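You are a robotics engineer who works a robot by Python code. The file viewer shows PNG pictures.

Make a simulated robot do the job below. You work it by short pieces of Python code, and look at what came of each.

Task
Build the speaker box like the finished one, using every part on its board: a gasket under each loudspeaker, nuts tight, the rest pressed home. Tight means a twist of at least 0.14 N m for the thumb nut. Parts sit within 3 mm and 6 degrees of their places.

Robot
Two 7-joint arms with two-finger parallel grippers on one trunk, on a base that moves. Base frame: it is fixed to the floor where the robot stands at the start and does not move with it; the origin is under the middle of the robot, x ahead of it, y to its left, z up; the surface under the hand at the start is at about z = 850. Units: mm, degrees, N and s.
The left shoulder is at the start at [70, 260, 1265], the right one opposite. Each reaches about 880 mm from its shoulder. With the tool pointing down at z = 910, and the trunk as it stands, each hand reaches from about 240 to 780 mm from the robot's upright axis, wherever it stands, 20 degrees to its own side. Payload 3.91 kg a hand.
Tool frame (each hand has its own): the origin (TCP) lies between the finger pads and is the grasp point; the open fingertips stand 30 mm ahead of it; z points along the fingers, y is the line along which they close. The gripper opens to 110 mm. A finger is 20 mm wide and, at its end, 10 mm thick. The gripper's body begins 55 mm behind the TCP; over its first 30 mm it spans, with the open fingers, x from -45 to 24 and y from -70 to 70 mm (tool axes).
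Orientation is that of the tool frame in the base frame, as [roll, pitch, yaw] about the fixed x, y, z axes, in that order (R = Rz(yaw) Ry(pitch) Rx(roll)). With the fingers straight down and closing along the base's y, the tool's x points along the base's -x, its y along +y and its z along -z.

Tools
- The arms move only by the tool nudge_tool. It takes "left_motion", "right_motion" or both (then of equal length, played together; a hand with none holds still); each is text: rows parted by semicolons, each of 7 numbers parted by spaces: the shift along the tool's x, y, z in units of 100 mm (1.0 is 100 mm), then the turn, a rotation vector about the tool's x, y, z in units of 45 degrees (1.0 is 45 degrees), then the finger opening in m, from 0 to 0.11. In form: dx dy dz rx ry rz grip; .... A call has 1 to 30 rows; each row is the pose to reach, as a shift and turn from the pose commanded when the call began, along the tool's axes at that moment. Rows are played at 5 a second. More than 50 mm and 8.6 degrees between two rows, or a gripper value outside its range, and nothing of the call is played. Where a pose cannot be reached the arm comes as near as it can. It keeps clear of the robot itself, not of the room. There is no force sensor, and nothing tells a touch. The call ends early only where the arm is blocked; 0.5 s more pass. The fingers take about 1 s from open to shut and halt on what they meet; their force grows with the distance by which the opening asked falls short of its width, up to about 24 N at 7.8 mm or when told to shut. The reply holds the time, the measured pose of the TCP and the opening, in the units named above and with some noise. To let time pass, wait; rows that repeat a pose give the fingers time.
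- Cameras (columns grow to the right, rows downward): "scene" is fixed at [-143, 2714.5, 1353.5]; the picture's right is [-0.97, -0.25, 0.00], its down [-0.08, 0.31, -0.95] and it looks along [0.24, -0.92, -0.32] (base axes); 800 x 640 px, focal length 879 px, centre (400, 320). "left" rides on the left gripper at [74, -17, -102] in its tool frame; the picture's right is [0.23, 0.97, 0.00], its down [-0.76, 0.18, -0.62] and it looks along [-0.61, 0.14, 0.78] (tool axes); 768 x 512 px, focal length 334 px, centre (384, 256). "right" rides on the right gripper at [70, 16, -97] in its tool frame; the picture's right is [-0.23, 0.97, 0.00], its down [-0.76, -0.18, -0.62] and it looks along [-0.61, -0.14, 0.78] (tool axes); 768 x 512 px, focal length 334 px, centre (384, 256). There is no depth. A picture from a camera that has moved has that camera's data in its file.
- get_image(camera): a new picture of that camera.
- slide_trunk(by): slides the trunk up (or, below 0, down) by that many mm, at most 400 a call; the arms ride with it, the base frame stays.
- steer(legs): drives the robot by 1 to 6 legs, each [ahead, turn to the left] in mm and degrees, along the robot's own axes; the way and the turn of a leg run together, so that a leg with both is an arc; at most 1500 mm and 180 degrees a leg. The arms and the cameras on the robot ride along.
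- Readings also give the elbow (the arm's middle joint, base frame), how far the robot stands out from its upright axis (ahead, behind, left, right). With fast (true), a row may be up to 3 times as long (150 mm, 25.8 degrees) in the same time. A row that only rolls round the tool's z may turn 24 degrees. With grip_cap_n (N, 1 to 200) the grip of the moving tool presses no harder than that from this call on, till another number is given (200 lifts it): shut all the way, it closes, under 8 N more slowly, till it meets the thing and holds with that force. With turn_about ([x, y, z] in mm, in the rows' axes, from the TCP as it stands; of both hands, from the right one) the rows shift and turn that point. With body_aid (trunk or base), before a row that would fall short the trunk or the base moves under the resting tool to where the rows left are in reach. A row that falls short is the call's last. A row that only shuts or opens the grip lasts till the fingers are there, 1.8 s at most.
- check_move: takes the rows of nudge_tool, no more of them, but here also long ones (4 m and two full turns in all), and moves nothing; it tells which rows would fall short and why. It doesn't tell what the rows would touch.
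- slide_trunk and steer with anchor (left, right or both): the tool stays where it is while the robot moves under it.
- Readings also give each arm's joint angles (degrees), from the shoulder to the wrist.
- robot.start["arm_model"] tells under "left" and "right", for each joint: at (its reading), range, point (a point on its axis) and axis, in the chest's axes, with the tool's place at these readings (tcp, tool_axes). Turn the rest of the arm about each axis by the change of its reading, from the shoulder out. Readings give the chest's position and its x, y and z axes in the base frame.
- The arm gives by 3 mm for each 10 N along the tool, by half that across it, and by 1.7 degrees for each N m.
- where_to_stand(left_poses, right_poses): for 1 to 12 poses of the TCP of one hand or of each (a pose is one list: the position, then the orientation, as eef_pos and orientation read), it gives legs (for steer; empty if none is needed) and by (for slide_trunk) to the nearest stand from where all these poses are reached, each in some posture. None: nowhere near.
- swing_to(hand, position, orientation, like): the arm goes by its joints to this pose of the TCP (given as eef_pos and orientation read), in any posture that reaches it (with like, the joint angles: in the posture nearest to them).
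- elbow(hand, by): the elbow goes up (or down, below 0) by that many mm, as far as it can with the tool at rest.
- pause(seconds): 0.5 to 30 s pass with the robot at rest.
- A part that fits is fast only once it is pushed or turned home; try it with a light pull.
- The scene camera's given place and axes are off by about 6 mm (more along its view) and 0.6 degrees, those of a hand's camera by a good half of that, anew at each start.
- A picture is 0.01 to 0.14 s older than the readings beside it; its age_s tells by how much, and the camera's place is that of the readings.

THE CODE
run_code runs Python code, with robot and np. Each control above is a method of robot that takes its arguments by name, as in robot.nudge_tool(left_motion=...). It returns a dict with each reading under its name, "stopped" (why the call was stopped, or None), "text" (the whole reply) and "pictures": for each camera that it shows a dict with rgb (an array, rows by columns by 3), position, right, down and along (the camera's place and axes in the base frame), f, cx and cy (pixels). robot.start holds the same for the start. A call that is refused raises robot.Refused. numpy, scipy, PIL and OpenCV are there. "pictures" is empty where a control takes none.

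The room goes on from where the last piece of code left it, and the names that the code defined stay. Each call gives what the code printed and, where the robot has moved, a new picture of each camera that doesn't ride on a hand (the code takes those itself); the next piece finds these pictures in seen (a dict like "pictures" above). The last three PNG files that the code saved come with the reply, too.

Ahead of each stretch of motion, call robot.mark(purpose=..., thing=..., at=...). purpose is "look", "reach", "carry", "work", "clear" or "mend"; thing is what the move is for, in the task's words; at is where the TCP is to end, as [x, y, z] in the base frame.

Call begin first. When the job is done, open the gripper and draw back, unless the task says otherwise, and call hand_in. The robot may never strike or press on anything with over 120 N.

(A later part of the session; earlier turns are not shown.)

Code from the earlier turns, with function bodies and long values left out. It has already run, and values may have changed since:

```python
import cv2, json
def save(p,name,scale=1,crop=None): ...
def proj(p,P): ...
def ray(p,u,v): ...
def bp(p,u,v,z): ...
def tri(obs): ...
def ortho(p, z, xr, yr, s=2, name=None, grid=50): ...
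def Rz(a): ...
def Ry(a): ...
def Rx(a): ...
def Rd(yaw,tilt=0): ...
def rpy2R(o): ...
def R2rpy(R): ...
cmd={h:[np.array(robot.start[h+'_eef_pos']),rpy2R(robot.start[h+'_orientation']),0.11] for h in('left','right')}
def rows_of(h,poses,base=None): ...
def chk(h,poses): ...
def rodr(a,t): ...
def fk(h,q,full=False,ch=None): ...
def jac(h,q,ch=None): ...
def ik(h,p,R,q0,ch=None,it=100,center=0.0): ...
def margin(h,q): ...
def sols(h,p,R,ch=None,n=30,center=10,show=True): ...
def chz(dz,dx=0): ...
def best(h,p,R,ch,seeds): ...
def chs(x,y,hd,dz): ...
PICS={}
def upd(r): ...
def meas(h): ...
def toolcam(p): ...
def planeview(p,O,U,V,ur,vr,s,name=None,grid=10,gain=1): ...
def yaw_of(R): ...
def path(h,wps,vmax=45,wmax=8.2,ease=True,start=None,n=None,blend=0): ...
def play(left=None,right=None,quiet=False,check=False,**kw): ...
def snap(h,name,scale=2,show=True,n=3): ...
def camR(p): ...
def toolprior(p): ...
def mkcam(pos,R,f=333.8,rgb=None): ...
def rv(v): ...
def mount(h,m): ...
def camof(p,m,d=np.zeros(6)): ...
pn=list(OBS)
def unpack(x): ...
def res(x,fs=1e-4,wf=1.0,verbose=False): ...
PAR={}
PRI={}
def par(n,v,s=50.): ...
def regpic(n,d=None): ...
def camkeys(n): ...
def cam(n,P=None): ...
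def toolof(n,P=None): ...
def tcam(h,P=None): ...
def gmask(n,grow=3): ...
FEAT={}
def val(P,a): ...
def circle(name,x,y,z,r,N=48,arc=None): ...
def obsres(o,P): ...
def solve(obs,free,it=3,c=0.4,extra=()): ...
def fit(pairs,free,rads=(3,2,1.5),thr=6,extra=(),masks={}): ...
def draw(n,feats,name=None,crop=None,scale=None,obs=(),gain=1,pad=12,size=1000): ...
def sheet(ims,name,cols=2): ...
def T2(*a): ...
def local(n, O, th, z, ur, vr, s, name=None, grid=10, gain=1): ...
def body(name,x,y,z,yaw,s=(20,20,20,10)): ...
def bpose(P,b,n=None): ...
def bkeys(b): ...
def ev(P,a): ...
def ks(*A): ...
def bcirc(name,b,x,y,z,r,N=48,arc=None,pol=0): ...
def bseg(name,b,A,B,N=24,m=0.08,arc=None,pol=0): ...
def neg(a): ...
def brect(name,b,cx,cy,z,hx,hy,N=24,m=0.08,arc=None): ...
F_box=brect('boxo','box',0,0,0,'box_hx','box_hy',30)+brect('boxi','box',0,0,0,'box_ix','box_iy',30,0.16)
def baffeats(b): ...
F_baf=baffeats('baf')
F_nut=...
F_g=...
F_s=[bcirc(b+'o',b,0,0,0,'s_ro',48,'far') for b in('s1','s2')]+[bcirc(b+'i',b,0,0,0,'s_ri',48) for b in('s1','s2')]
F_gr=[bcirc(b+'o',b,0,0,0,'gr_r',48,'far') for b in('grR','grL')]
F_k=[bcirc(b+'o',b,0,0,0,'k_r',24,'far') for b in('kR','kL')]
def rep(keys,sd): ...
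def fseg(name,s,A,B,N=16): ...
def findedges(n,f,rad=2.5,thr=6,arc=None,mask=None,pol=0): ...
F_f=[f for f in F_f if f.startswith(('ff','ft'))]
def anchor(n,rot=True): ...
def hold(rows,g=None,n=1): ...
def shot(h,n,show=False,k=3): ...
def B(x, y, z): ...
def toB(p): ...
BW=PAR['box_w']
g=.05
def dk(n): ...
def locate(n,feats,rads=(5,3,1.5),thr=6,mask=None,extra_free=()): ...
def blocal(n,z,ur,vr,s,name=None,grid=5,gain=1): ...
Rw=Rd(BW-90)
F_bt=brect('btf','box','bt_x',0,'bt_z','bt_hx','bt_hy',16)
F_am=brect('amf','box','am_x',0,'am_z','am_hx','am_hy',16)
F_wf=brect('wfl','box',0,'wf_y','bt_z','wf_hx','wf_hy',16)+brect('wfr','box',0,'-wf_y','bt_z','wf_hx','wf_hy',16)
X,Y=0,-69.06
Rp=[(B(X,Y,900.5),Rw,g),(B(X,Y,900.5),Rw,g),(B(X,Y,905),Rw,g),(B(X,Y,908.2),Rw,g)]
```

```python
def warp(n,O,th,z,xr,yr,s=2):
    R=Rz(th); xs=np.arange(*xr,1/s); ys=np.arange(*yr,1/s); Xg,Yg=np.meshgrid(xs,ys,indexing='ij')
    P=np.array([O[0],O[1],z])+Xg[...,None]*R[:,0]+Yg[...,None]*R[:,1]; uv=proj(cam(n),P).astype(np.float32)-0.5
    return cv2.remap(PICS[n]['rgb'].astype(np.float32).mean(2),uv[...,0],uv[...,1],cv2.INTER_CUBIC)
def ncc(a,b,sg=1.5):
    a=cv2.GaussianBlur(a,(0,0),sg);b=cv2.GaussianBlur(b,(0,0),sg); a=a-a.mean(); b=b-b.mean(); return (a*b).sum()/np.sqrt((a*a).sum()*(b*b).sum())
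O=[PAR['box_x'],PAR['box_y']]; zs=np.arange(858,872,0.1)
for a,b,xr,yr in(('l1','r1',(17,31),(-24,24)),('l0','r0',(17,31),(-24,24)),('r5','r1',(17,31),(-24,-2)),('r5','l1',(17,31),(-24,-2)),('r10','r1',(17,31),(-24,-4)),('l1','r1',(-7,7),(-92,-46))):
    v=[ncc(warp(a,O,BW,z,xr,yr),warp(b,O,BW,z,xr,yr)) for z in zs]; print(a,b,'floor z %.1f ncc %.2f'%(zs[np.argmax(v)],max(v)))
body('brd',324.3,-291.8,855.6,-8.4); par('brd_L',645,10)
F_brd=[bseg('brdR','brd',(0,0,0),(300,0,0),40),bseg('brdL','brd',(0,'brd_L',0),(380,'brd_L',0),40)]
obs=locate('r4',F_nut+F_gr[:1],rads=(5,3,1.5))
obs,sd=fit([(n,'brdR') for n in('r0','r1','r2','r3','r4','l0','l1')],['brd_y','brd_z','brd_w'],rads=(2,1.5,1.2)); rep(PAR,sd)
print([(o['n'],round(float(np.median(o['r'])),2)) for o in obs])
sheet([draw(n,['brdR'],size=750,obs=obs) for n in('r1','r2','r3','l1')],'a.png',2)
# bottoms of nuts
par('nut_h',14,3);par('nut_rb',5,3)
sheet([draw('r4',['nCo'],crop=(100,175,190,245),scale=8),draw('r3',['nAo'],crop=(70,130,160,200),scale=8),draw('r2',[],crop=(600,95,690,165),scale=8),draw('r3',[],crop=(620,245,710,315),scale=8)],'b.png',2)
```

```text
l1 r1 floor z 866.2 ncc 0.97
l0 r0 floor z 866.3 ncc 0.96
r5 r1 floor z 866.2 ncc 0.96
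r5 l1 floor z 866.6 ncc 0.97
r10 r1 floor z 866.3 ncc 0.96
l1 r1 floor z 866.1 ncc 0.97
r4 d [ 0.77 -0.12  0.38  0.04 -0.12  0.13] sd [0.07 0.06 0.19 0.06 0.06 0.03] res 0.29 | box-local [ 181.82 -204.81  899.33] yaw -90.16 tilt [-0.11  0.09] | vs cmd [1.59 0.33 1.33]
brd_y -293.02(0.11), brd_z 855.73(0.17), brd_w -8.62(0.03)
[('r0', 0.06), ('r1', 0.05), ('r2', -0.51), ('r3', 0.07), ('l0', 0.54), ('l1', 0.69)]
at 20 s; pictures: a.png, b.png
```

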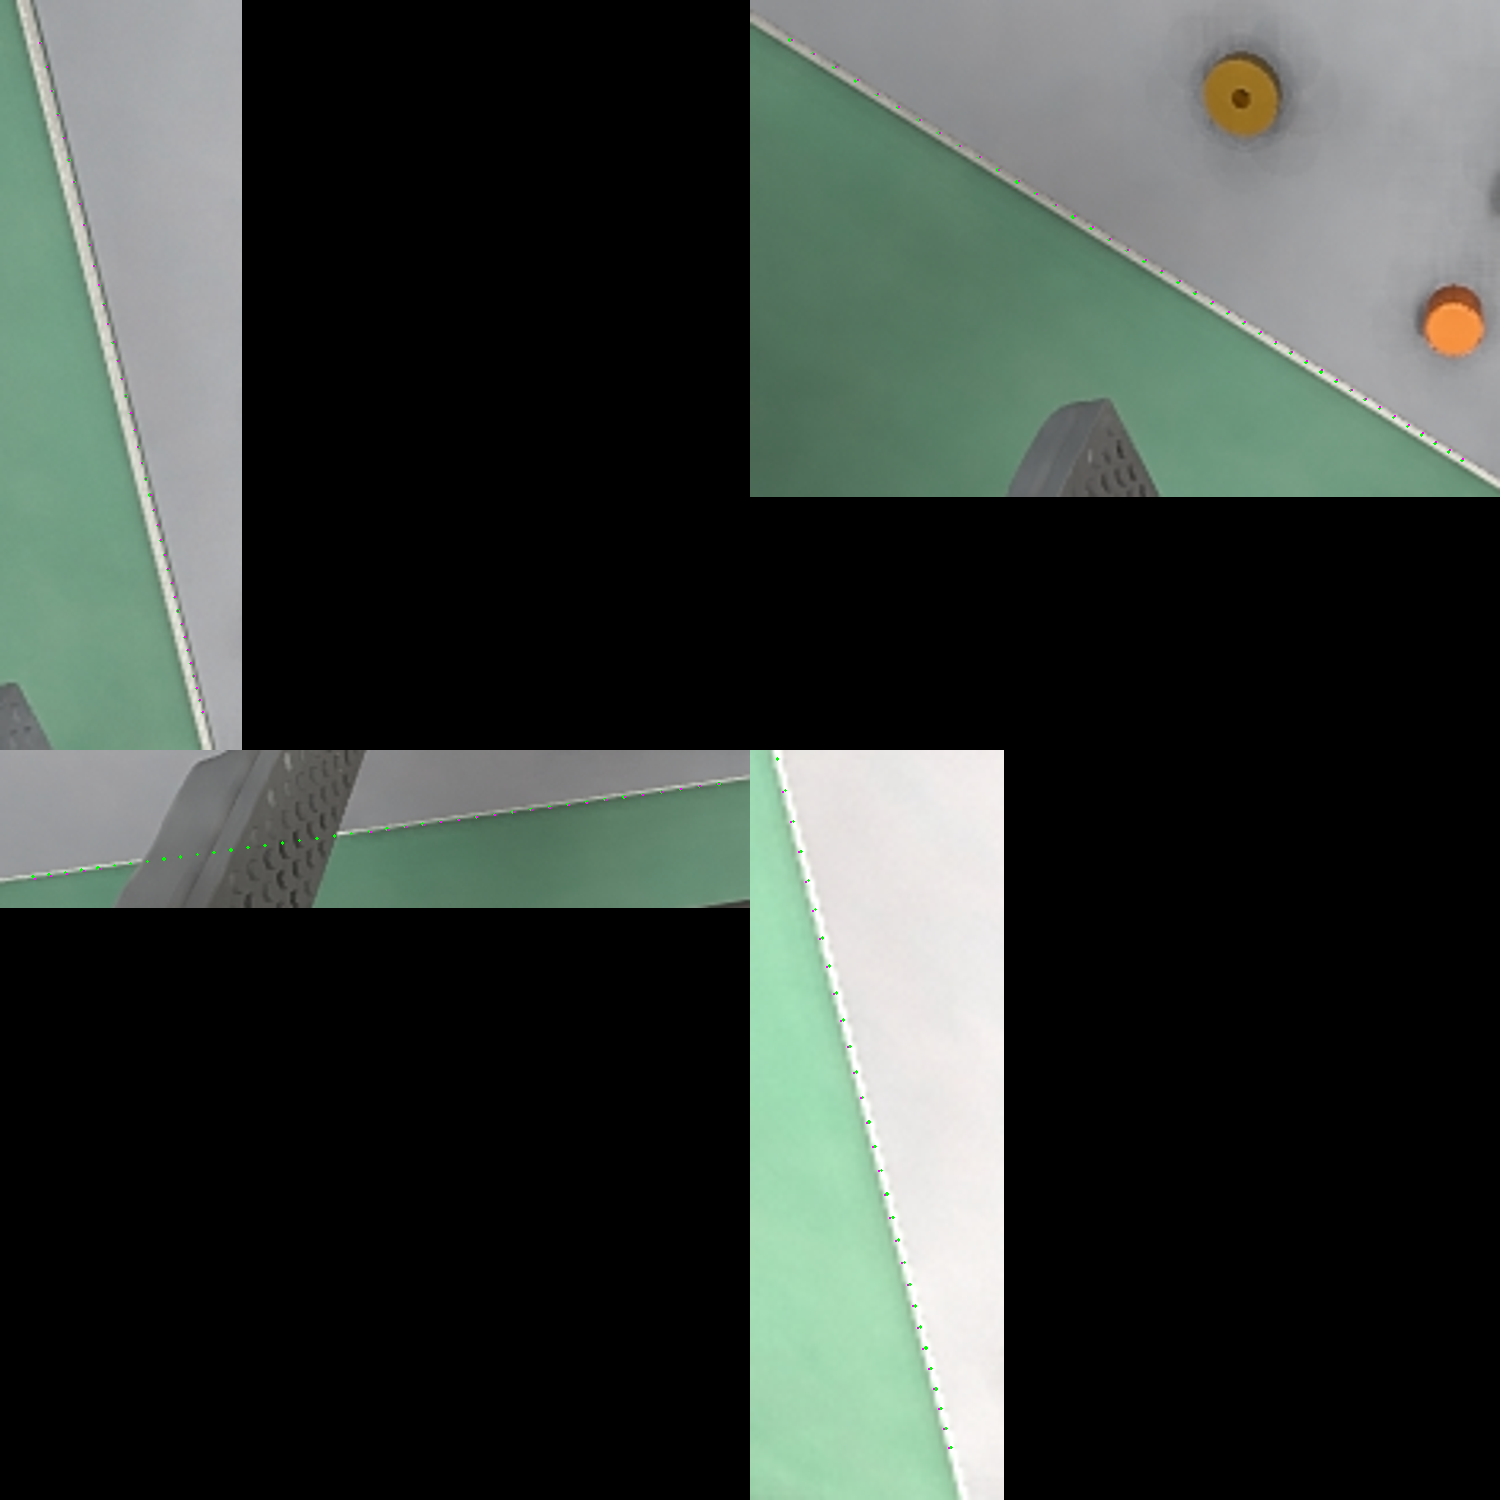

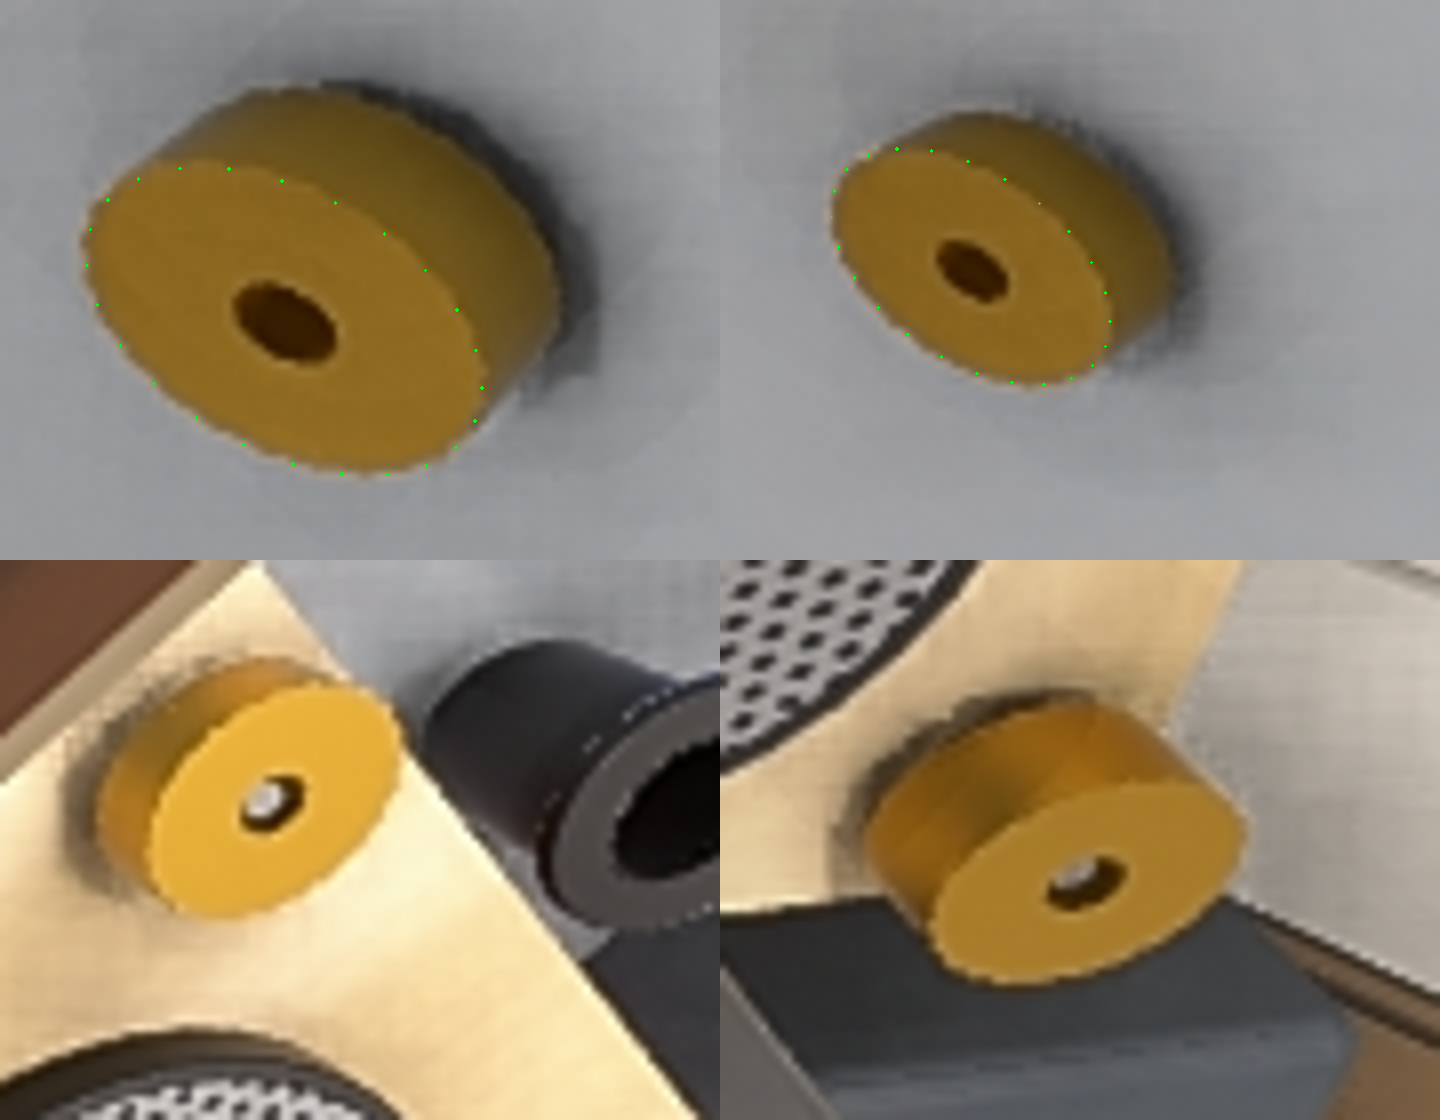

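```python
robot.mark(purpose='work',thing='right wadding block: press home firmly',at=list(B(X,Y,906)))
play(None,[(B(X,Y,z),Rw,g) for z in (909,906,902,898,895.5,895.5)],grip_cap_n=200)
shot('right','r12'); obs=locate('r12',F_box+F_bt+F_am,rads=(6,3,1.5))
play(None,[(B(X,Y,z),Rw,g) for z in (901,905.5)])
robot.mark(purpose='work',thing='right wadding block: light pull',at=list(B(X,Y,909)))
play(None,[(B(X,Y,z),Rw,g) for z in (906,907,908.5)],grip_cap_n=1)
shot('right','r13'); obs=locate('r13',F_box+F_bt+F_am,rads=(6,3,1.5))
sheet([draw('r12',[],crop=(260,100,480,290),scale=3.6,gain=1.3),draw('r13',[],crop=(260,100,480,290),scale=3.6,gain=1.3)],'a.png',2)
```

```text
right t 20.8 pos [433.3 -55.1 905.4] err [ 0.2 -1.6  9.9] rot err [ 0.08 -0.11  0.33] yaw -98.1 grip 63.1 q [91.6, 1.4, -114.9, 122.6, -67.9, -11.7, -53.2]
r12 d [-0.81  1.07  0.76 -0.05 -0.01 -0.08] sd [0.03 0.03 0.05 0.05 0.05 0.03] res 0.08 | box-local [ -0.6  -69.63 906.  ] yaw -89.83 tilt [ 0.05 -0.  ] | vs cmd [-0.68 -0.48 10.5 ]
right t 21.5 pos [433.4 -54.9 905.6] err [ 0.3 -1.4  0.1] rot err [-0.01 -0.1   0.33] yaw -98.1 grip 63.1 q [91.8, 1.3, -114.7, 123.0, -68.1, -11.7, -52.6]
right t 22.4 pos [433.3 -54.2 908.5] err [ 0.2 -0.7  0. ] rot err [-0.21 -0.07  0.23] yaw -98.2 grip 63.8 q [92.0, 1.2, -114.5, 123.1, -68.3, -11.3, -52.5]
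r13 d [-0.84 -0.32 -0.44 -0.02  0.01 -0.03] sd [0.03 0.03 0.05 0.05 0.05 0.03] res 0.07 | box-local [ -0.16 -69.11 908.28] yaw -89.81 tilt [ 0.09 -0.22] | vs cmd [-0.17 -0.03 -0.22]
at 22 s; pictures: scene, a.png
```

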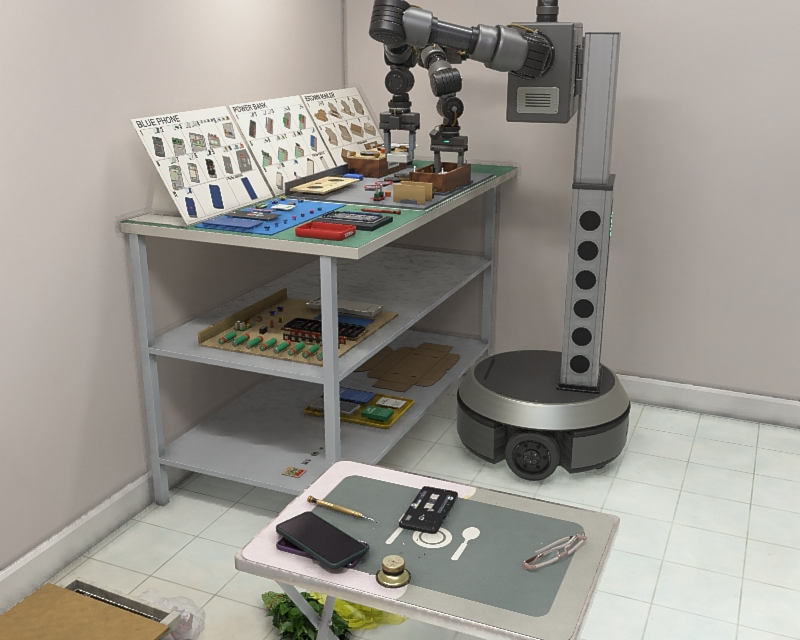

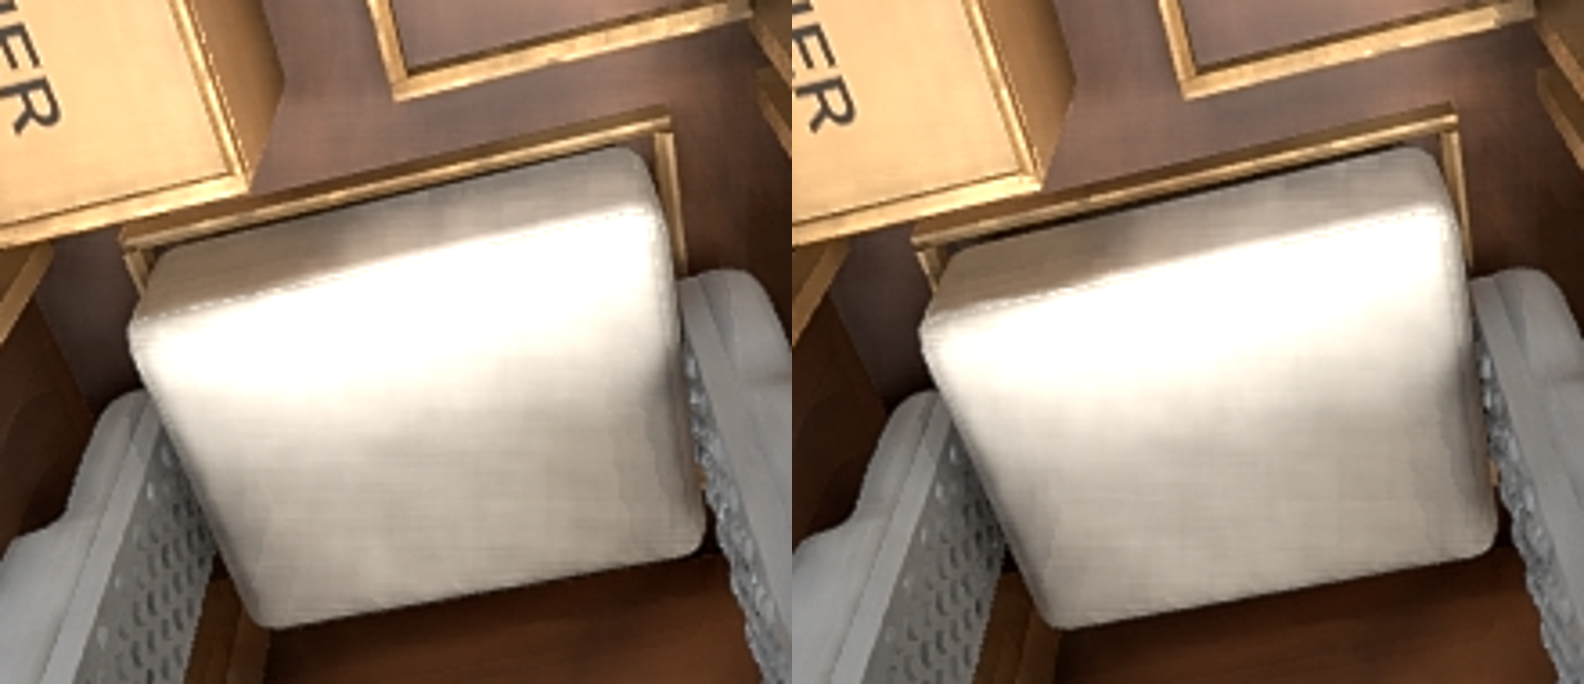

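```python
ZB=858.3; ZF=866.2
def tl(n,O,z,h=45,s=8,th=None,grid=5,gain=1,hy=None): return local(n,O,BW if th is None else th,z,(-(hy or h),hy or h),(-h,h),s,None,grid,gain)
O=[760,-35]
sheet([tl(n,O,z,55,4.6,grid=10,gain=g_) for z in(874,860) for n,g_ in(('l1',1),('r2',1.2),('r1',1.2))],'a.png',3)
```

```text
at 22 s; pictures: a.png
```

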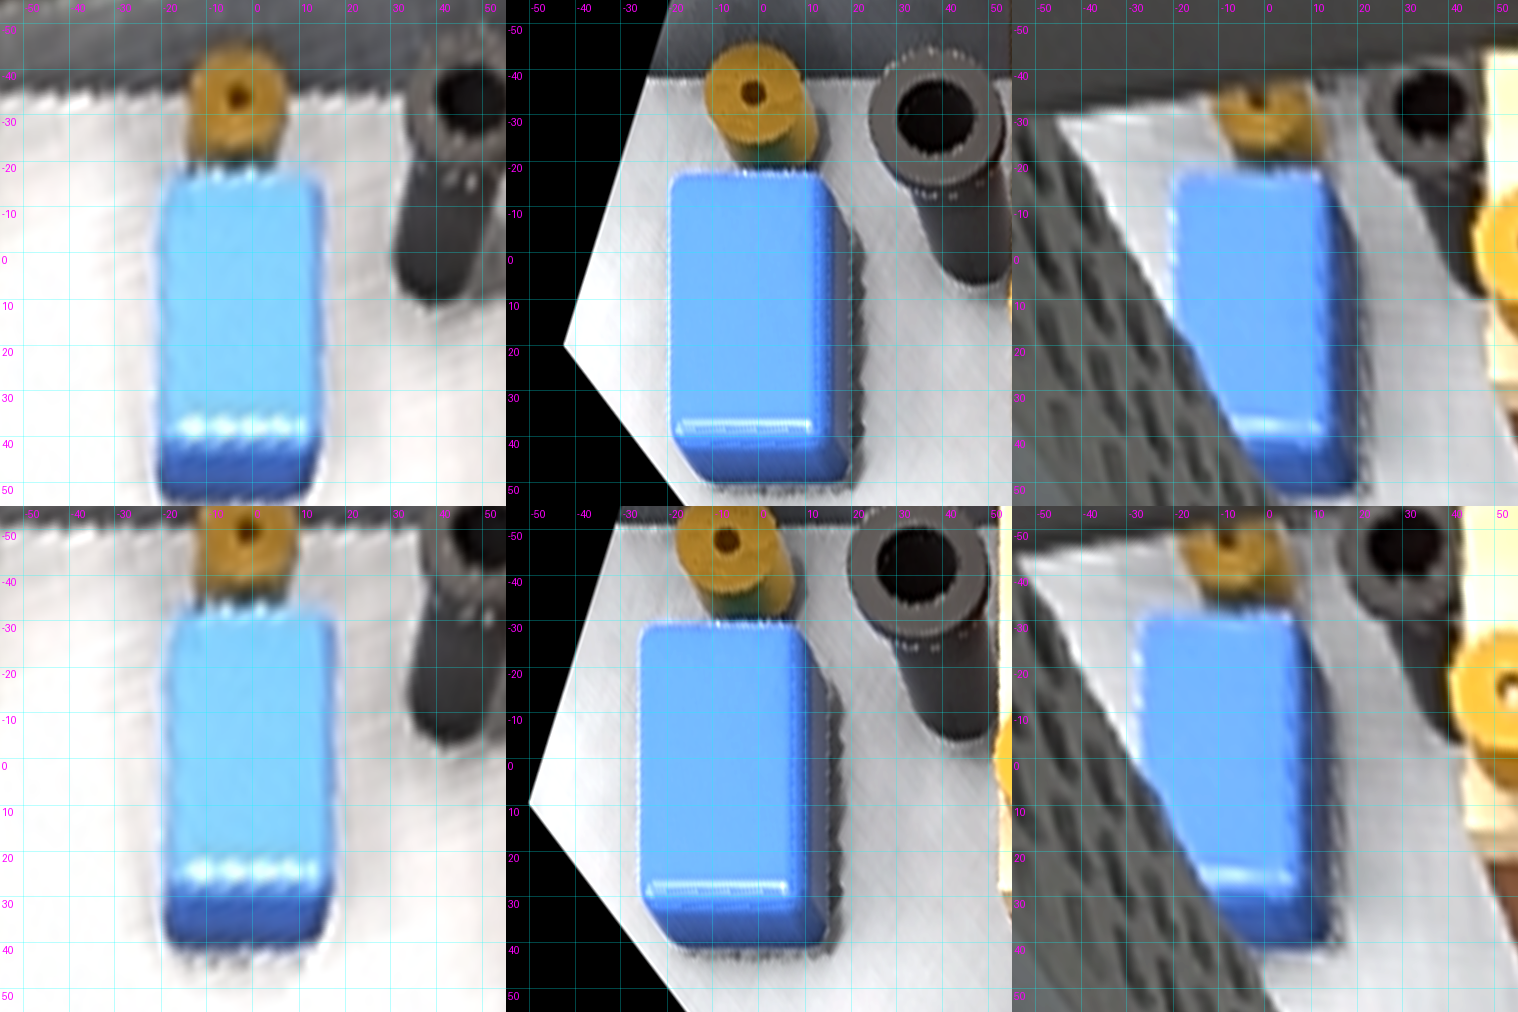

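```python
BAT=np.r_[np.array([760,-35])+(Rz(BW)@[-12,2,0])[:2],875]; print(BAT)
seeds=[[100,11,-114,95,-66,0,-15],[100,-5,-125,40,-66,30,-100]]
T=[('right',[*BAT[:2],901],-98),('right',[*BAT[:2],970],-98),('right',[797.6,-38,892],172),('right',[768,-79,912],-98),('left',[774.6,157,896],172),('left',[774.6,157,985],172),('left',[473,300,915],172),('left',[473,300,1000],172),('right',list(B(-45,107,960)),172),('right',list(B(-45,-107,960)),172),('left',list(B(-45,-107,960)),172)]
for st in [(90,0,0,0),(90,0,0,-80),(90,0,6,0),(90,0,6,-80),(90,0,15,0),(90,0,15,-80),(115,0,5,-60)]:
    print(st)
    for h,p,y in T:
        q,m,e=best(h,p,Rd(y),chs(*st),seeds)
        print('   ',h,np.round(p),y, (np.round(q),round(m)) if q is not None else 'short %.0f'%e)
```

```text
[748.42272514 -31.26279426 875.        ]
(90, 0, 0, 0)
    right [748. -31. 901.] -98 (array([  88.,  -18., -146.,   30.,  -52.,   44., -107.]), 1)
    right [748. -31. 970.] -98 (array([  96.,  -16., -138.,   36.,  -61.,   42., -111.]), 7)
    right [798. -38. 892.] 172 short 38
    right [768 -79 912] -98 (array([  89.,  -14., -147.,   30.,  -52.,   46., -111.]), 0)
    left [775. 157. 896.] 172 (array([  87.,   -6., -137.,   28.,  -60.,   37.,  -53.]), 10)
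    left [775. 157. 985.] 172 (array([  96.,   -2., -129.,   37.,  -70.,   35.,  -55.]), 14)
    left [473 300 915] 172 (array([  92.,   47., -115.,  129.,  -71.,  -13.,  -18.]), 13)
    left [ 473  300 1000] 172 (array([ 109.,   47., -117.,  136.,  -72.,   -1.,  -12.]), 8)
    right [414. 127. 960.] 172 (array([  95.,  -23., -103.,   98.,  -74.,    3.,   39.]), 0)
    right [383. -84. 960.] 172 (array([ 102.,   -0., -115.,  140.,  -64.,  -11.,   53.]), 4)
    left [383. -84. 960.] 172 (array([ 101.,  -21., -108.,  112.,  -66.,    2.,   34.]), 2)
(90, 0, 0, -80)
    right [748. -31. 901.] -98 (array([  98.,  -16., -137.,   37.,  -61.,   43., -111.]), 7)
    right [748. -31. 970.] -98 (array([ 106.,  -15., -139.,   42.,  -62.,   49., -109.]), 8)
    right [798. -38. 892.] 172 short 31
    right [768 -79 912] -98 (array([  98.,  -12., -140.,   37.,  -60.,   45., -115.]), 7)
    left [775. 157. 896.] 172 (array([  95.,   -2., -129.,   36.,  -70.,   34.,  -55.]), 14)
    left [775. 157. 985.] 172 (array([ 106.,   -3., -134.,   41.,  -70.,   44.,  -53.]), 13)
    left [473 300 915] 172 (array([ 108.,   47., -117.,  136.,  -72.,   -1.,  -12.]), 8)
    left [ 473  300 1000] 172 (array([ 123.,   47., -116.,  138.,  -73.,   14.,  -10.]), 6)
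    right [414. 127. 960.] 172 (array([ 114.,  -22., -103.,  103.,  -63.,   17.,   45.]), 1)
    right [383. -84. 960.] 172 (array([ 119.,    2., -111.,  144.,  -56.,    2.,   56.]), 0)
    left [383. -84. 960.] 172 (array([ 115.,  -19., -102.,  116.,  -62.,   13.,   37.]), 4)
(90, 0, 6, 0)
    right [748. -31. 901.] -98 (array([  88.,   -4., -122.,   41.,  -67.,   22., -116.]), 17)
    right [748. -31. 970.] -98 (array([  97.,   -2., -122.,   50.,  -68.,   26., -111.]), 16)
    right [798. -38. 892.] 172 short 12
    right [768 -79 912] -98 (array([  90.,    0., -123.,   41.,  -66.,   24., -120.]), 18)
    left [775. 157. 896.] 172 short 18
    left [775. 157. 985.] 172 short 8
    left [473 300 915] 172 (array([  93.,   38., -115.,  124.,  -69.,  -11.,  -21.]), 15)
    left [ 473  300 1000] 172 (array([ 108.,   39., -116.,  130.,  -70.,    1.,  -16.]), 14)
    right [414. 127. 960.] 172 (array([ 101.,  -19., -109.,  105.,  -66.,    4.,   47.]), 4)
    right [383. -84. 960.] 172 (array([ 118.,   -9., -138.,  144.,  -34.,  -18.,   55.]), 0)
    left [383. -84. 960.] 172 short 1
(90, 0, 6, -80)
    right [748. -31. 901.] -98 (array([  98.,   -2., -123.,   51.,  -68.,   27., -111.]), 16)
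    right [748. -31. 970.] -98 (array([ 107.,   -2., -126.,   54.,  -69.,   35., -109.]), 15)
    right [798. -38. 892.] 172 short 4
    right [768 -79 912] -98 (array([  99.,    2., -125.,   50.,  -69.,   29., -116.]), 15)
    left [775. 157. 896.] 172 short 9
    left [775. 157. 985.] 172 short 11
    left [473 300 915] 172 (array([ 107.,   39., -116.,  130.,  -70.,    0.,  -16.]), 14)
    left [ 473  300 1000] 172 (array([ 121.,   39., -115.,  132.,  -71.,   14.,  -14.]), 12)
    right [414. 127. 960.] 172 (array([ 114.,  -17., -104.,  108.,  -63.,   15.,   50.]), 6)
    right [383. -84. 960.] 172 short 14
    left [383. -84. 960.] 172 (array([ 114.,  -23., -100.,  111.,  -64.,   14.,   31.]), 0)
(90, 0, 15, 0)
    right [748. -31. 901.] -98 (array([  90.,   14., -115.,   62.,  -67.,   11., -107.]), 17)
    right [748. -31. 970.] -98 (array([  99.,   15., -118.,   69.,  -69.,   17., -102.]), 15)
    right [798. -38. 892.] 172 (array([  85.,    6., -116.,   34.,  -70.,   19.,  -34.]), 14)
    right [768 -79 912] -98 (array([  91.,   19., -116.,   62.,  -68.,   12., -112.]), 16)
    left [775. 157. 896.] 172 short 38
    left [775. 157. 985.] 172 short 29
    left [473 300 915] 172 (array([  94.,   27., -115.,  115.,  -68.,   -6.,  -27.]), 16)
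    left [ 473  300 1000] 172 (array([ 107.,   27., -115.,  121.,  -68.,    4.,  -22.]), 16)
    right [414. 127. 960.] 172 (array([ 101.,  -11., -110.,  113.,  -65.,    1.,   56.]), 12)
    right [383. -84. 960.] 172 short 27
    left [383. -84. 960.] 172 short 28
(90, 0, 15, -80)
    right [748. -31. 901.] -98 (array([ 100.,   15., -118.,   69.,  -69.,   18., -102.]), 15)
    right [748. -31. 970.] -98 (array([ 109.,   15., -122.,   72.,  -70.,   25., -100.]), 14)
    right [798. -38. 892.] 172 (array([  96.,    9., -120.,   46.,  -72.,   24.,  -27.]), 12)
    right [768 -79 912] -98 (array([ 101.,   20., -120.,   68.,  -70.,   19., -108.]), 14)
    left [775. 157. 896.] 172 short 30
    left [775. 157. 985.] 172 short 28
    left [473 300 915] 172 (array([ 106.,   27., -115.,  120.,  -68.,    4.,  -22.]), 16)
    left [ 473  300 1000] 172 (array([ 118.,   27., -114.,  122.,  -68.,   16.,  -20.]), 16)
    right [414. 127. 960.] 172 (array([ 114.,   -9., -105.,  117.,  -62.,   12.,   59.]), 14)
    right [383. -84. 960.] 172 short 44
    left [383. -84. 960.] 172 short 27
(115, 0, 5, -60)
    right [748. -31. 901.] -98 (array([  97.,   -0., -119.,   58.,  -68.,   21., -106.]), 16)
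    right [748. -31. 970.] -98 (array([ 105.,   -0., -121.,   62.,  -69.,   28., -104.]), 15)
    right [798. -38. 892.] 172 (array([  93.,  -10., -134.,   33.,  -65.,   38.,  -27.]), 13)
    right [768 -79 912] -98 (array([  98.,    5., -120.,   58.,  -68.,   22., -111.]), 16)
    left [775. 157. 896.] 172 (array([  93.,   -8., -128.,   35.,  -68.,   33.,  -55.]), 15)
    left [775. 157. 985.] 172 (array([ 104.,   -7., -131.,   42.,  -70.,   41.,  -51.]), 14)
    left [473 300 915] 172 (array([ 104.,   41., -117.,  135.,  -70.,   -5.,  -12.]), 9)
    left [ 473  300 1000] 172 (array([ 119.,   41., -115.,  139.,  -70.,   10.,   -9.]), 5)
    right [414. 127. 960.] 172 (array([ 111.,  -20., -104.,  110.,  -63.,   12.,   54.]), 3)
    right [383. -84. 960.] 172 short 22
    left [383. -84. 960.] 172 short 3
at 22 s; pictures: none, as the robot has not moved
```

```python
obs=locate('l5',F_box+F_s[0:1]+F_s[2:3]+F_baf,rads=(5,3,1.5)); anchor('l5')
robot.mark(purpose='work',thing='right wadding block: press home',at=list(B(X,Y,906)))
play(None,[(B(X,Y,z),Rw,g) for z in (913,917,912,907,902.5,902.5,905.5)]+[(B(X,Y,905.5),Rw,.0675)],grip_cap_n=200)
shot('right','r14')
Rp=[(B(X,Y,912),Rw,.0675),(B(X,Y,928),Rw,.0675)]
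Rp+=path('right',[(B(X,Y,985),Rw,.0675),([560,-50,1000],Rw,.07),([720,-32,985],Rw,.072),([746,-31,950],Rw,.072)],start=Rp[-1],vmax=40,blend=.7)
Rl=Rd(BW+90); XL,YL=0,69.06-0.4
Lp=[tuple(cmd['left'])]*7+path('left',[(B(XL,YL,1000),Rl,g),(B(XL,YL,927),Rl,g)],vmax=35,blend=.6)
print(len(Rp),len(Lp))
play(Lp,Rp+[([748.4,-31.3,901],Rw,.072)],check=True)
```

```text
l5 d [-0.72  0.55  0.15 -0.15 -0.14  0.14] sd [0.14 0.08 0.09 0.05 0.03 0.02] res 0.19 | box-local [  59.17  187.42 1000.64] yaw 90.37 tilt [ 0.12 -0.25] | vs cmd [-0.75  1.51  0.64]
anchor left [-0.75  1.51  0.64] [-0.25 -0.12  0.37]
right t 24.4 pos [432.6 -54.7 904.6] err [-0.5 -1.2 -0.9] rot err [-0.11 -0.08  0.23] yaw -98.2 grip 67.9 q [91.4, 1.5, -114.7, 122.9, -68.2, -11.9, -53.0]
14 15
check: every row is in reach
at 24 s; pictures: scene
```

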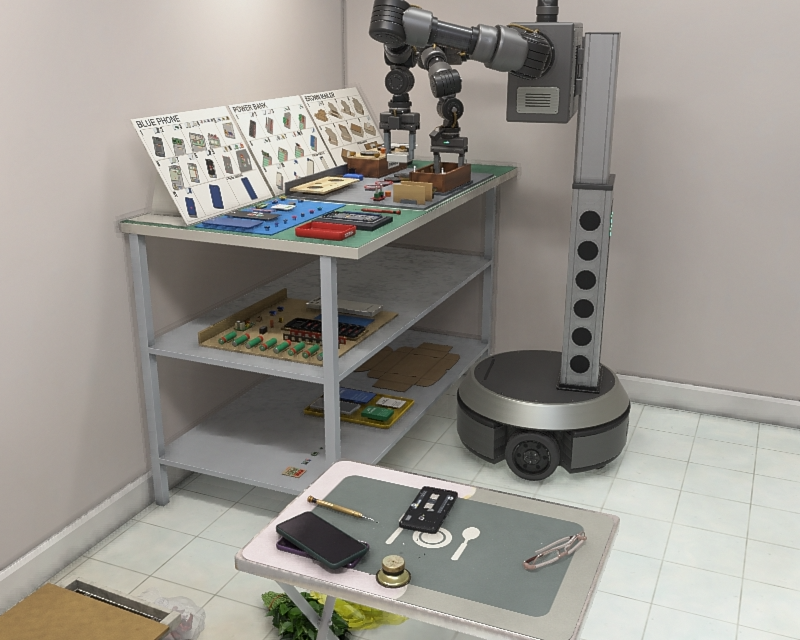

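```python
Rp=[(B(X,Y,912),Rw,.0675),(B(X,Y,928),Rw,.0675)]
Rp+=path('right',[(B(X,Y,985),Rw,.0675),([560,-75,1000],Rw,.07),([720,-34,990],Rw,.072),([746,-31,950],Rw,.072)],start=Rp[-1],vmax=40,blend=.7)
Lp=[tuple(cmd['left'])]*8+path('left',[(B(XL,YL,1000),Rl,g),(B(XL,YL,927),Rl,g)],vmax=35,blend=.6)
robot.mark(purpose='carry',thing='left wadding block (right hand reaches for the battery)',at=list(B(XL,YL,927)))
play(Lp,Rp)
shot('right','r15',True); shot('left','l6',True)
```

```text
left t 28.1 pos [452.9  83.3 926.9] err [-0.4  0.6 -0.1] rot err [ 0.16  0.38 -0.17] yaw 81.4 grip 63.1 q [95.9, 6.7, -115.5, 124.9, -66.1, -8.5, -73.7]
right t 28.1 pos [743.7 -32.1 950.4] err [-2.3 -1.1  0.4] rot err [-0.11 -0.08  0.23] yaw -98.2 grip 72.0 q [93.3, -16.0, -134.8, 34.2, -63.0, 38.3, -113.4]
at 28 s; pictures: scene, r15.png, l6.png
```

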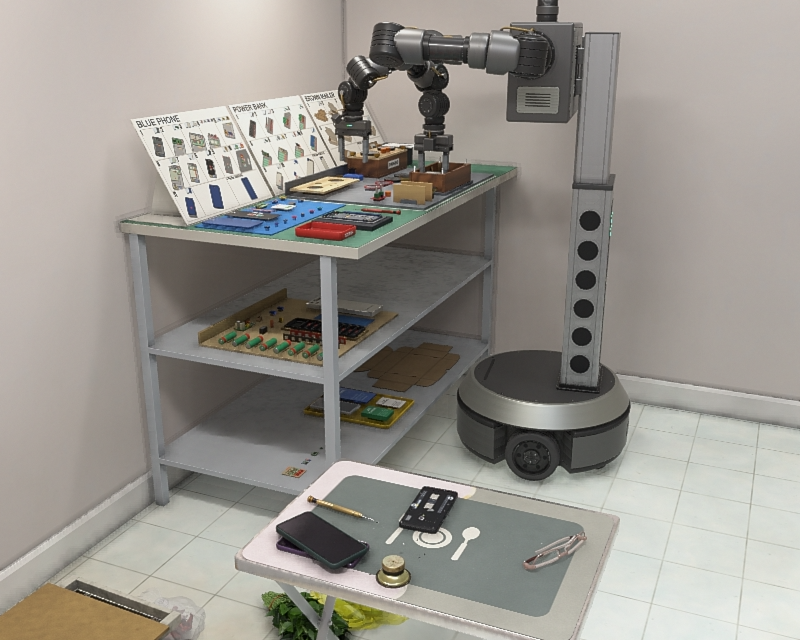

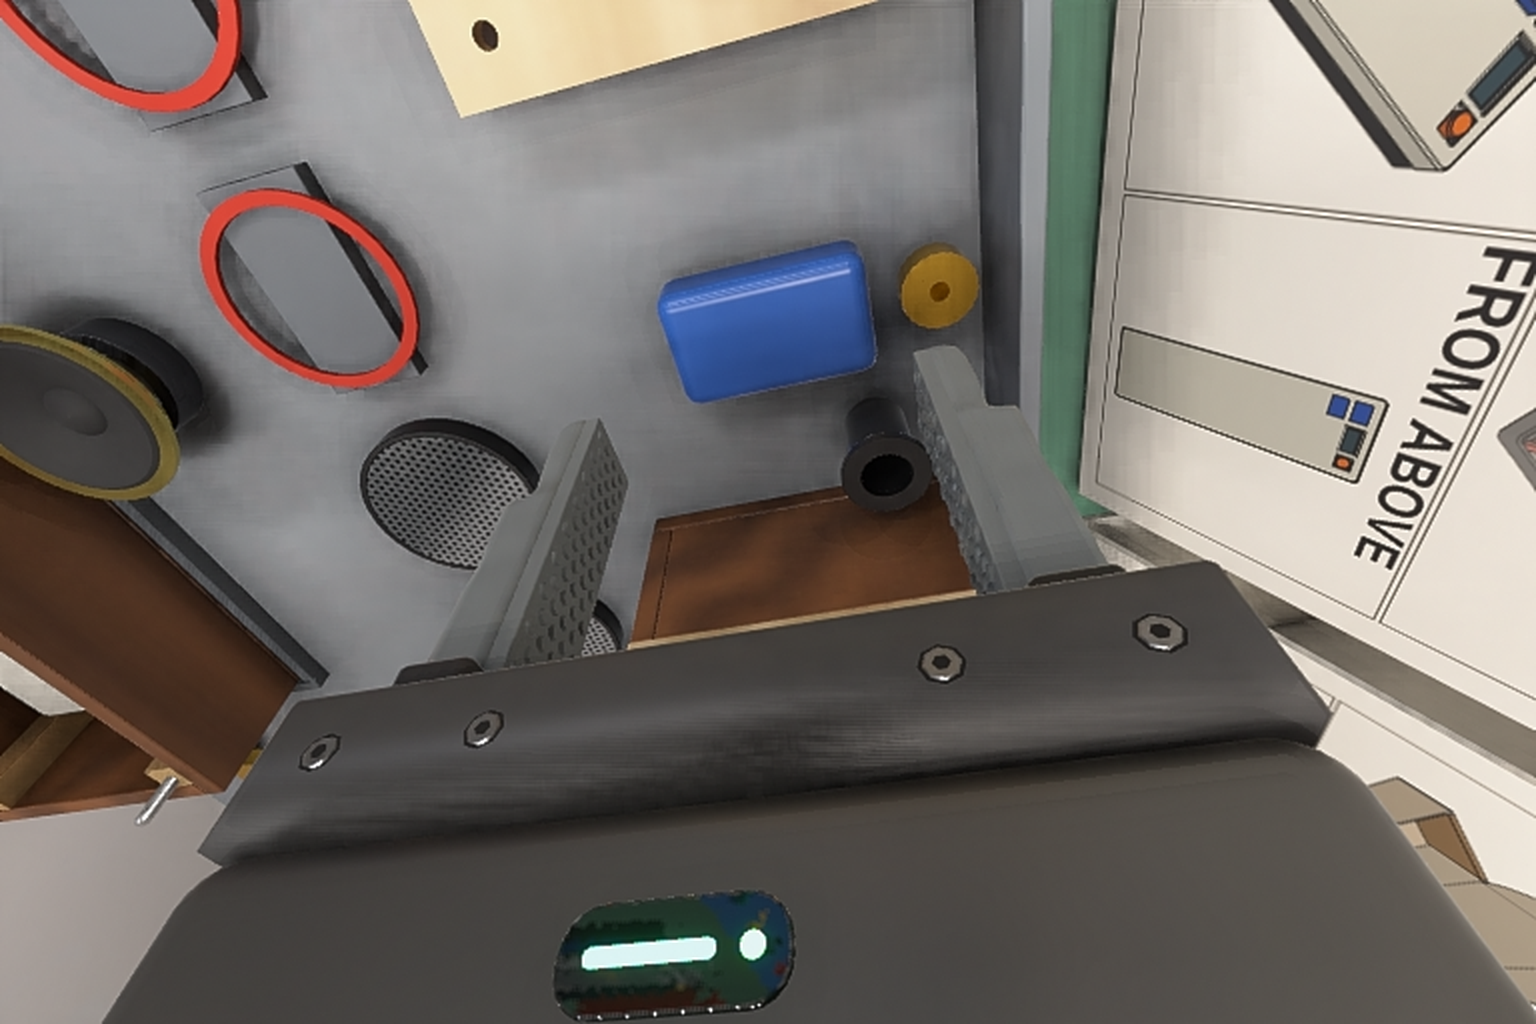

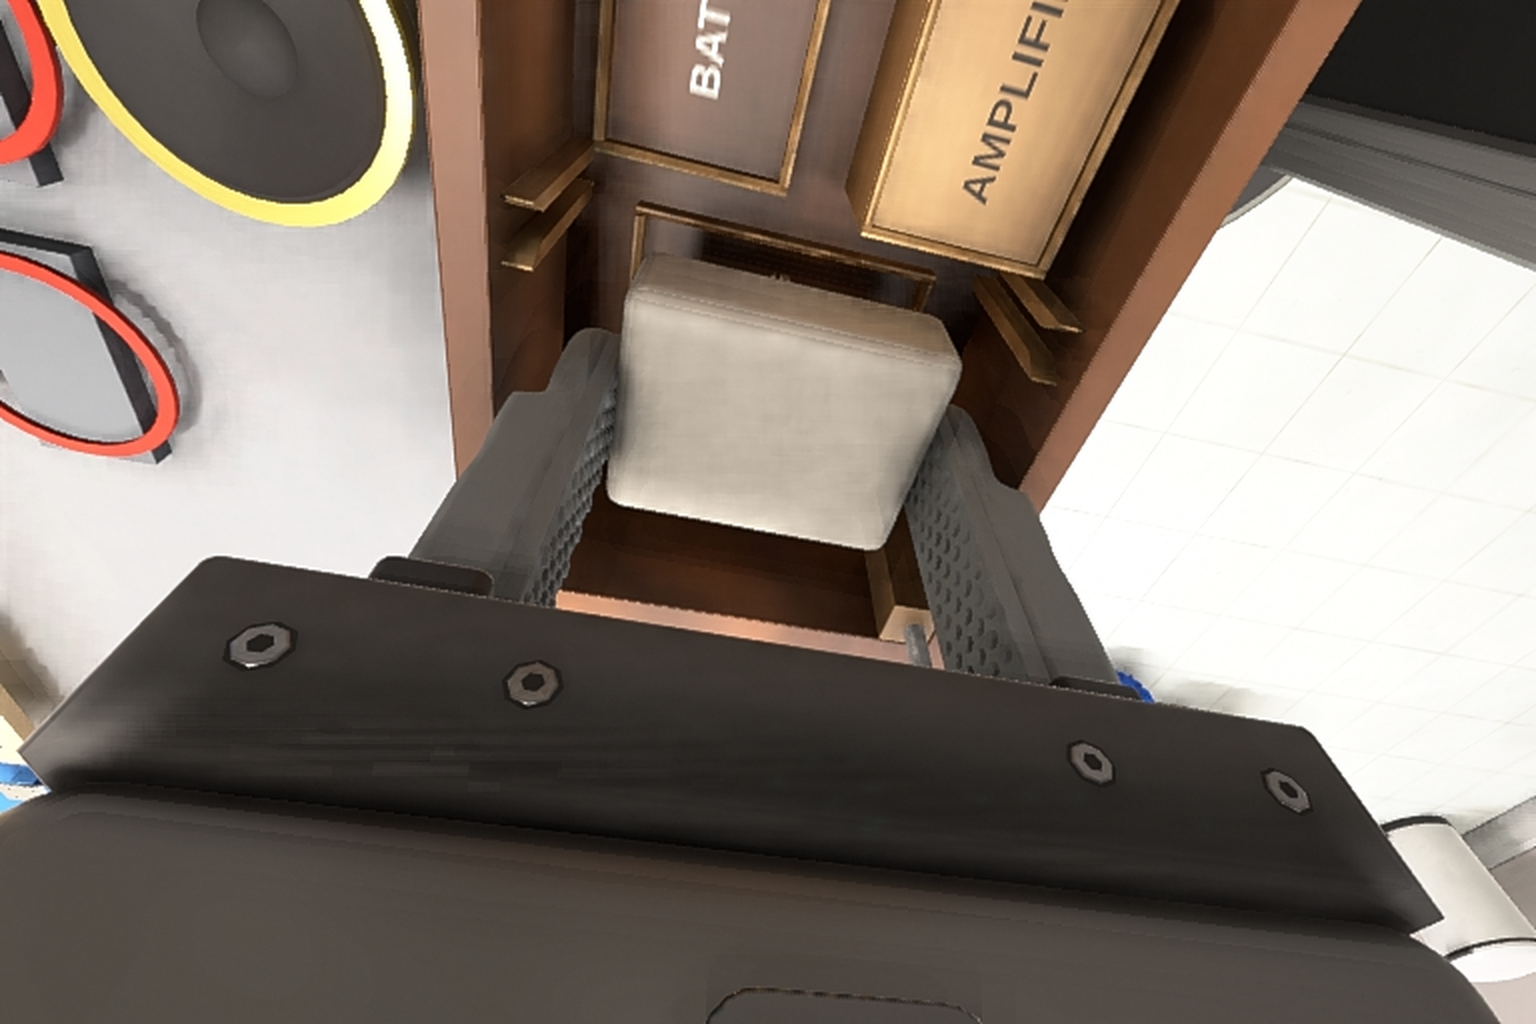

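```python
obs=locate('l6',F_box+F_bt+F_am+['s2o','s2i'])
obs=locate('r15',F_g+['s2o','s2i']+F_baf+['nDo','nDi'])
obs=locate('l4',F_g+['s2o','s2i']+F_baf)
PICS['l3']['gw']=91.1; PICS['r3']['gw']=90.3; PICS['r15']['gw']=72.0
body('bat',*BAT[:2],874,BW); par('bat_hx',29.2,1);par('bat_hy',17.2,1);par('bat_h',15,3)
F_bat=brect('batt','bat',0,0,0,'bat_hx','bat_hy',14,0.15,'far')+brect('batb','bat',0,0,'-bat_h','bat_hx','bat_hy',14,0.15,'near')
body('port',767.7,-79.1,891,0); par('port_r',14,2);par('port_ri',7.8,2)
F_port=[bcirc('porto','port',0,0,0,'port_r',32,'far'),bcirc('porti','port',0,0,0,'port_ri',24)]
par('gr_ri',30.8,1); par('gr_h',7,2); PRI['gr_r']=(32.5,0.5); PAR['gr_r']=32.5
for b in('grR','grL'): PAR[b+'_z']=866.3
F_gr=[bcirc(b+'o',b,0,0,0,'gr_r',48,'far',pol=-1) for b in('grR','grL')]+[bcirc(b+'b',b,0,0,'-gr_h','gr_r',48,'near',pol=-1) for b in('grR','grL')]
G=['l0','l1','l2','l3','l4','l5','l6','r0','r1','r2','r3','r4','r5','r8','r15']
def boxin(n): return F_bt+F_am if n in('l0','l1','r0','r1','r5','r8','l6') else []
obs,sd=fit([(n,f) for n in G for f in F_bat+F_port+F_gr],['bat_x','bat_y','bat_z','bat_w','bat_h','port_x','port_y','port_z','port_r','port_ri','gr_r','gr_h']+[b+'_'+k for b in('grR','grL') for k in 'xyz'],rads=(3,2,1.5),thr=3)
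rep(PAR,sd)
pairs=[(n,f) for n in G for f in F_box+F_baf+F_nut+F_g+F_s+F_k+F_port+boxin(n) if not(n=='l5' and f=='kLo')]+[(n,f) for n in pn+['r15'] for f in F_f]
PRI['f_dy']=(0,2); PRI['f_xf']=(-10,2)
free=[k for f in set(f for n,f in pairs) for k in FEAT[f]['keys'] if not(k.endswith('_w') and not k.startswith(('box','baf'))) and k!='f_xn']+[k for n in G for k in camkeys(n) if not k.endswith('m6')]
obs,sd=fit(pairs,free,rads=(2,1.5,1.2))
rep([k for k in PAR if '_d' not in k or k=='f_dy'],sd)
for n in G: print(n,np.round([PAR[k] for k in dk(n)],2),'rms',np.round(np.median(np.abs(np.concatenate([o['r'] for o in obs if o['n']==n]))),2),[round(float(np.median(o['r'])),1) for o in obs if o['n']==n and o['f'] in F_f])
obs,sd=fit([(n,f) for n in G for f in F_bat+F_gr],['bat_x','bat_y','bat_z','bat_w','bat_h','gr_r','gr_h']+[b+'_'+k for b in('grR','grL') for k in 'xyz'],rads=(2,1.5),thr=3); rep(PAR,sd)
sheet([draw('r15',F_bat+F_port+['nDo']+F_f+F_gr,crop=(170,100,530,300),scale=4.2,gain=1.3),draw('l6',F_bt+F_am+F_wf+F_box+F_s,crop=(200,40,560,240),scale=4.2,gain=1.3)],'a.png',1)
```

```text
l6 d [-0.74  0.12  1.04  0.09 -0.17 -0.15] sd [0.03 0.05 0.06 0.06 0.03 0.02] res 0.20 | box-local [ -1.58  68.82 927.43] yaw 89.64 tilt [-0.17  0.21] | vs cmd [-1.54  0.39  0.43]
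r15 d [-0.19  0.4   0.82  0.01 -0.11  0.03] sd [0.08 0.13 0.15 0.06 0.04 0.03] res 0.17 | box-local [304.74  -1.13 950.89] yaw -89.75 tilt [ 0.19 -0.09] | vs cmd [-1.46 -0.    0.89]
l4 d [-0.05  0.17  0.78  0.04 -0.12  0.03] sd [0.04 0.06 0.06 0.04 0.04 0.01] res 0.13 | box-local [190.45 217.36 897.11] yaw 160.39 tilt [-0.04  0.23] | vs cmd [-0.29  1.78 -0.89]
gr_r 31.95(0.03), grR_x 603.75(0.04), grR_y -132.82(0.04), grR_z 866.70(0.07), grL_x 615.25(0.04), grL_y -53.56(0.03), grL_z 867.01(0.07), bat_x 748.15(0.07), bat_y -31.21(0.04), bat_z 874.59(0.10), bat_w -8.63(0.17), bat_h 14.64(0.16), port_x 767.15(0.08), port_y -79.71(0.08), port_z 891.49(0.11), port_r 14.11(0.11), port_ri 7.85(0.06), gr_h 8.72(0.09)
left_m0 -2.04(0.20), left_m1 1.40(0.12), left_m2 5.46(0.23), left_m3 -0.16(0.04), left_m4 -0.47(0.04), left_m5 -0.14(0.02), right_m0 9.33(0.21), right_m1 3.76(0.13), right_m2 -9.79(0.26), right_m3 -0.04(0.04), right_m4 -0.08(0.05), right_m5 -0.07(0.03), box_x 443.30(0.18), box_y 14.62(0.17), box_z 918.74(0.33), box_w -8.46(0.04), box_hx 57.78(0.05), box_hy 119.78(0.09), box_ix 50.23(0.04), box_iy 112.32(0.09), baf_x 775.00(0.33), baf_y 157.11(0.27), baf_z 877.46(0.40), baf_w -8.50(0.05), bf_sy 67.88(0.10), bf_sr 25.01(0.05), bf_px 26.01(0.12), bf_pr 10.66(0.07), bf_kx -26.95(0.10), bf_ky 15.89(0.09), bf_kr 3.88(0.05), bf_cx 44.72(0.20), bf_cy 106.92(0.14), bf_cr 2.73(0.02), nut_r 10.73(0.03), nut_ri 2.68(0.03), nA_x 408.99(0.23), nA_y -162.53(0.23), nA_z 869.42(0.40), nB_x 472.84(0.24), nB_y -242.97(0.27), nB_z 869.24(0.41), nC_x 483.22(0.22), nC_y -173.58(0.22), nC_z 869.43(0.40), nD_x 796.17(0.31), nD_y -37.56(0.31), nD_z 870.74(0.49), g_ro 28.90(0.04), g_ri 25.06(0.03), g1_x 638.52(0.21), g1_y 101.73(0.20), g1_z 866.08(0.35), g2_x 626.20(0.20), g2_y 25.21(0.19),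 g2_z 865.95(0.35), s_ro 29.03(0.03), s_ri 24.82(0.02), s1_x 441.78(0.22), s1_y 200.12(0.23), s1_z 888.34(0.35), s2_x 547.59(0.18), s2_y 25.57(0.17), s2_z 888.04(0.34), k_r 9.89(0.10), kR_x 563.82(0.28), kR_y -278.94(0.36), kR_z 870.47(0.53), kL_x 562.71(0.24), kL_y 204.10(0.26), kL_z 871.16(0.41), f_xf -9.36(0.23), f_dy 0.47(0.09), bt_x 24.00(0.04), bt_hx 20.58(0.03), bt_hy 32.78(0.05), bt_z -48.78(0.13), am_x -26.89(0.04), am_hx 17.86(0.02), am_hy 29.02(0.05), am_z -18.97(0.08), port_x 766.87(0.28), port_y -79.33(0.30), port_z 890.48(0.42), port_r 13.95(0.09), port_ri 7.87(0.05)
l0 [-0.8  -0.67 -0.02  0.09  0.    0.01] rms 0.15 [-0.1, 0.3, -0.0, -0.1]
l1 [ 1.17  0.01 -0.38  0.    0.01  0.01] rms 0.18 [-0.0, 0.1, 0.0, -0.0]
l2 [-0.05  0.02  0.28  0.09  0.1  -0.06] rms 0.09 [-0.1, -0.2, -0.0, 0.1]
l3 [ 0.41 -0.71 -0.69  0.   -0.03 -0.03] rms 0.1 [0.0, -0.1, 0.0, 0.1]
l4 [ 0.33  0.18  0.49  0.   -0.06 -0.04] rms 0.08 []
l5 [-0.28  0.19  0.1  -0.08 -0.01  0.17] rms 0.13 []
l6 [-0.52 -0.03  0.95  0.07 -0.07 -0.1 ] rms 0.12 []
r0 [-0.75  0.51  0.2   0.06 -0.04  0.02] rms 0.13 [0.0, 0.1, 0.2, 0.1]
r1 [ 1.09  0.12 -0.09 -0.01  0.05 -0.01] rms 0.13 [0.0, 0.1, 0.1, 0.3]
r2 [ 0.27  0.56  0.1   0.01 -0.    0.08] rms 0.1 [-0.0, -0.0, -0.1, 0.0]
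r3 [ 0.09 -0.32 -0.1   0.05 -0.    0.02] rms 0.12 [0.1, 0.2, -0.1, -0.3]
r4 [-0.16 -0.68 -0.39  0.01 -0.04  0.02] rms 0.07 []
r5 [-0.23  0.48 -0.35 -0.04 -0.02 -0.05] rms 0.09 []
r8 [-0.61  0.11 -0.43 -0.    0.01  0.01] rms 0.07 []
r15 [ 0.04  0.24  0.31 -0.03  0.02 -0.01] rms 0.14 [-0.2, -0.2, -0.2, -0.3]
gr_r 31.96(0.03), grR_x 603.62(0.03), grR_y -132.80(0.03), grR_z 865.80(0.06), grL_x 615.22(0.03), grL_y -53.62(0.04), grL_z 865.93(0.07), bat_x 747.56(0.07), bat_y -30.97(0.04), bat_z 873.92(0.09), bat_w -8.47(0.15), bat_h 14.57(0.14), gr_h 8.61(0.09)
at 28 s; pictures: a.png
```

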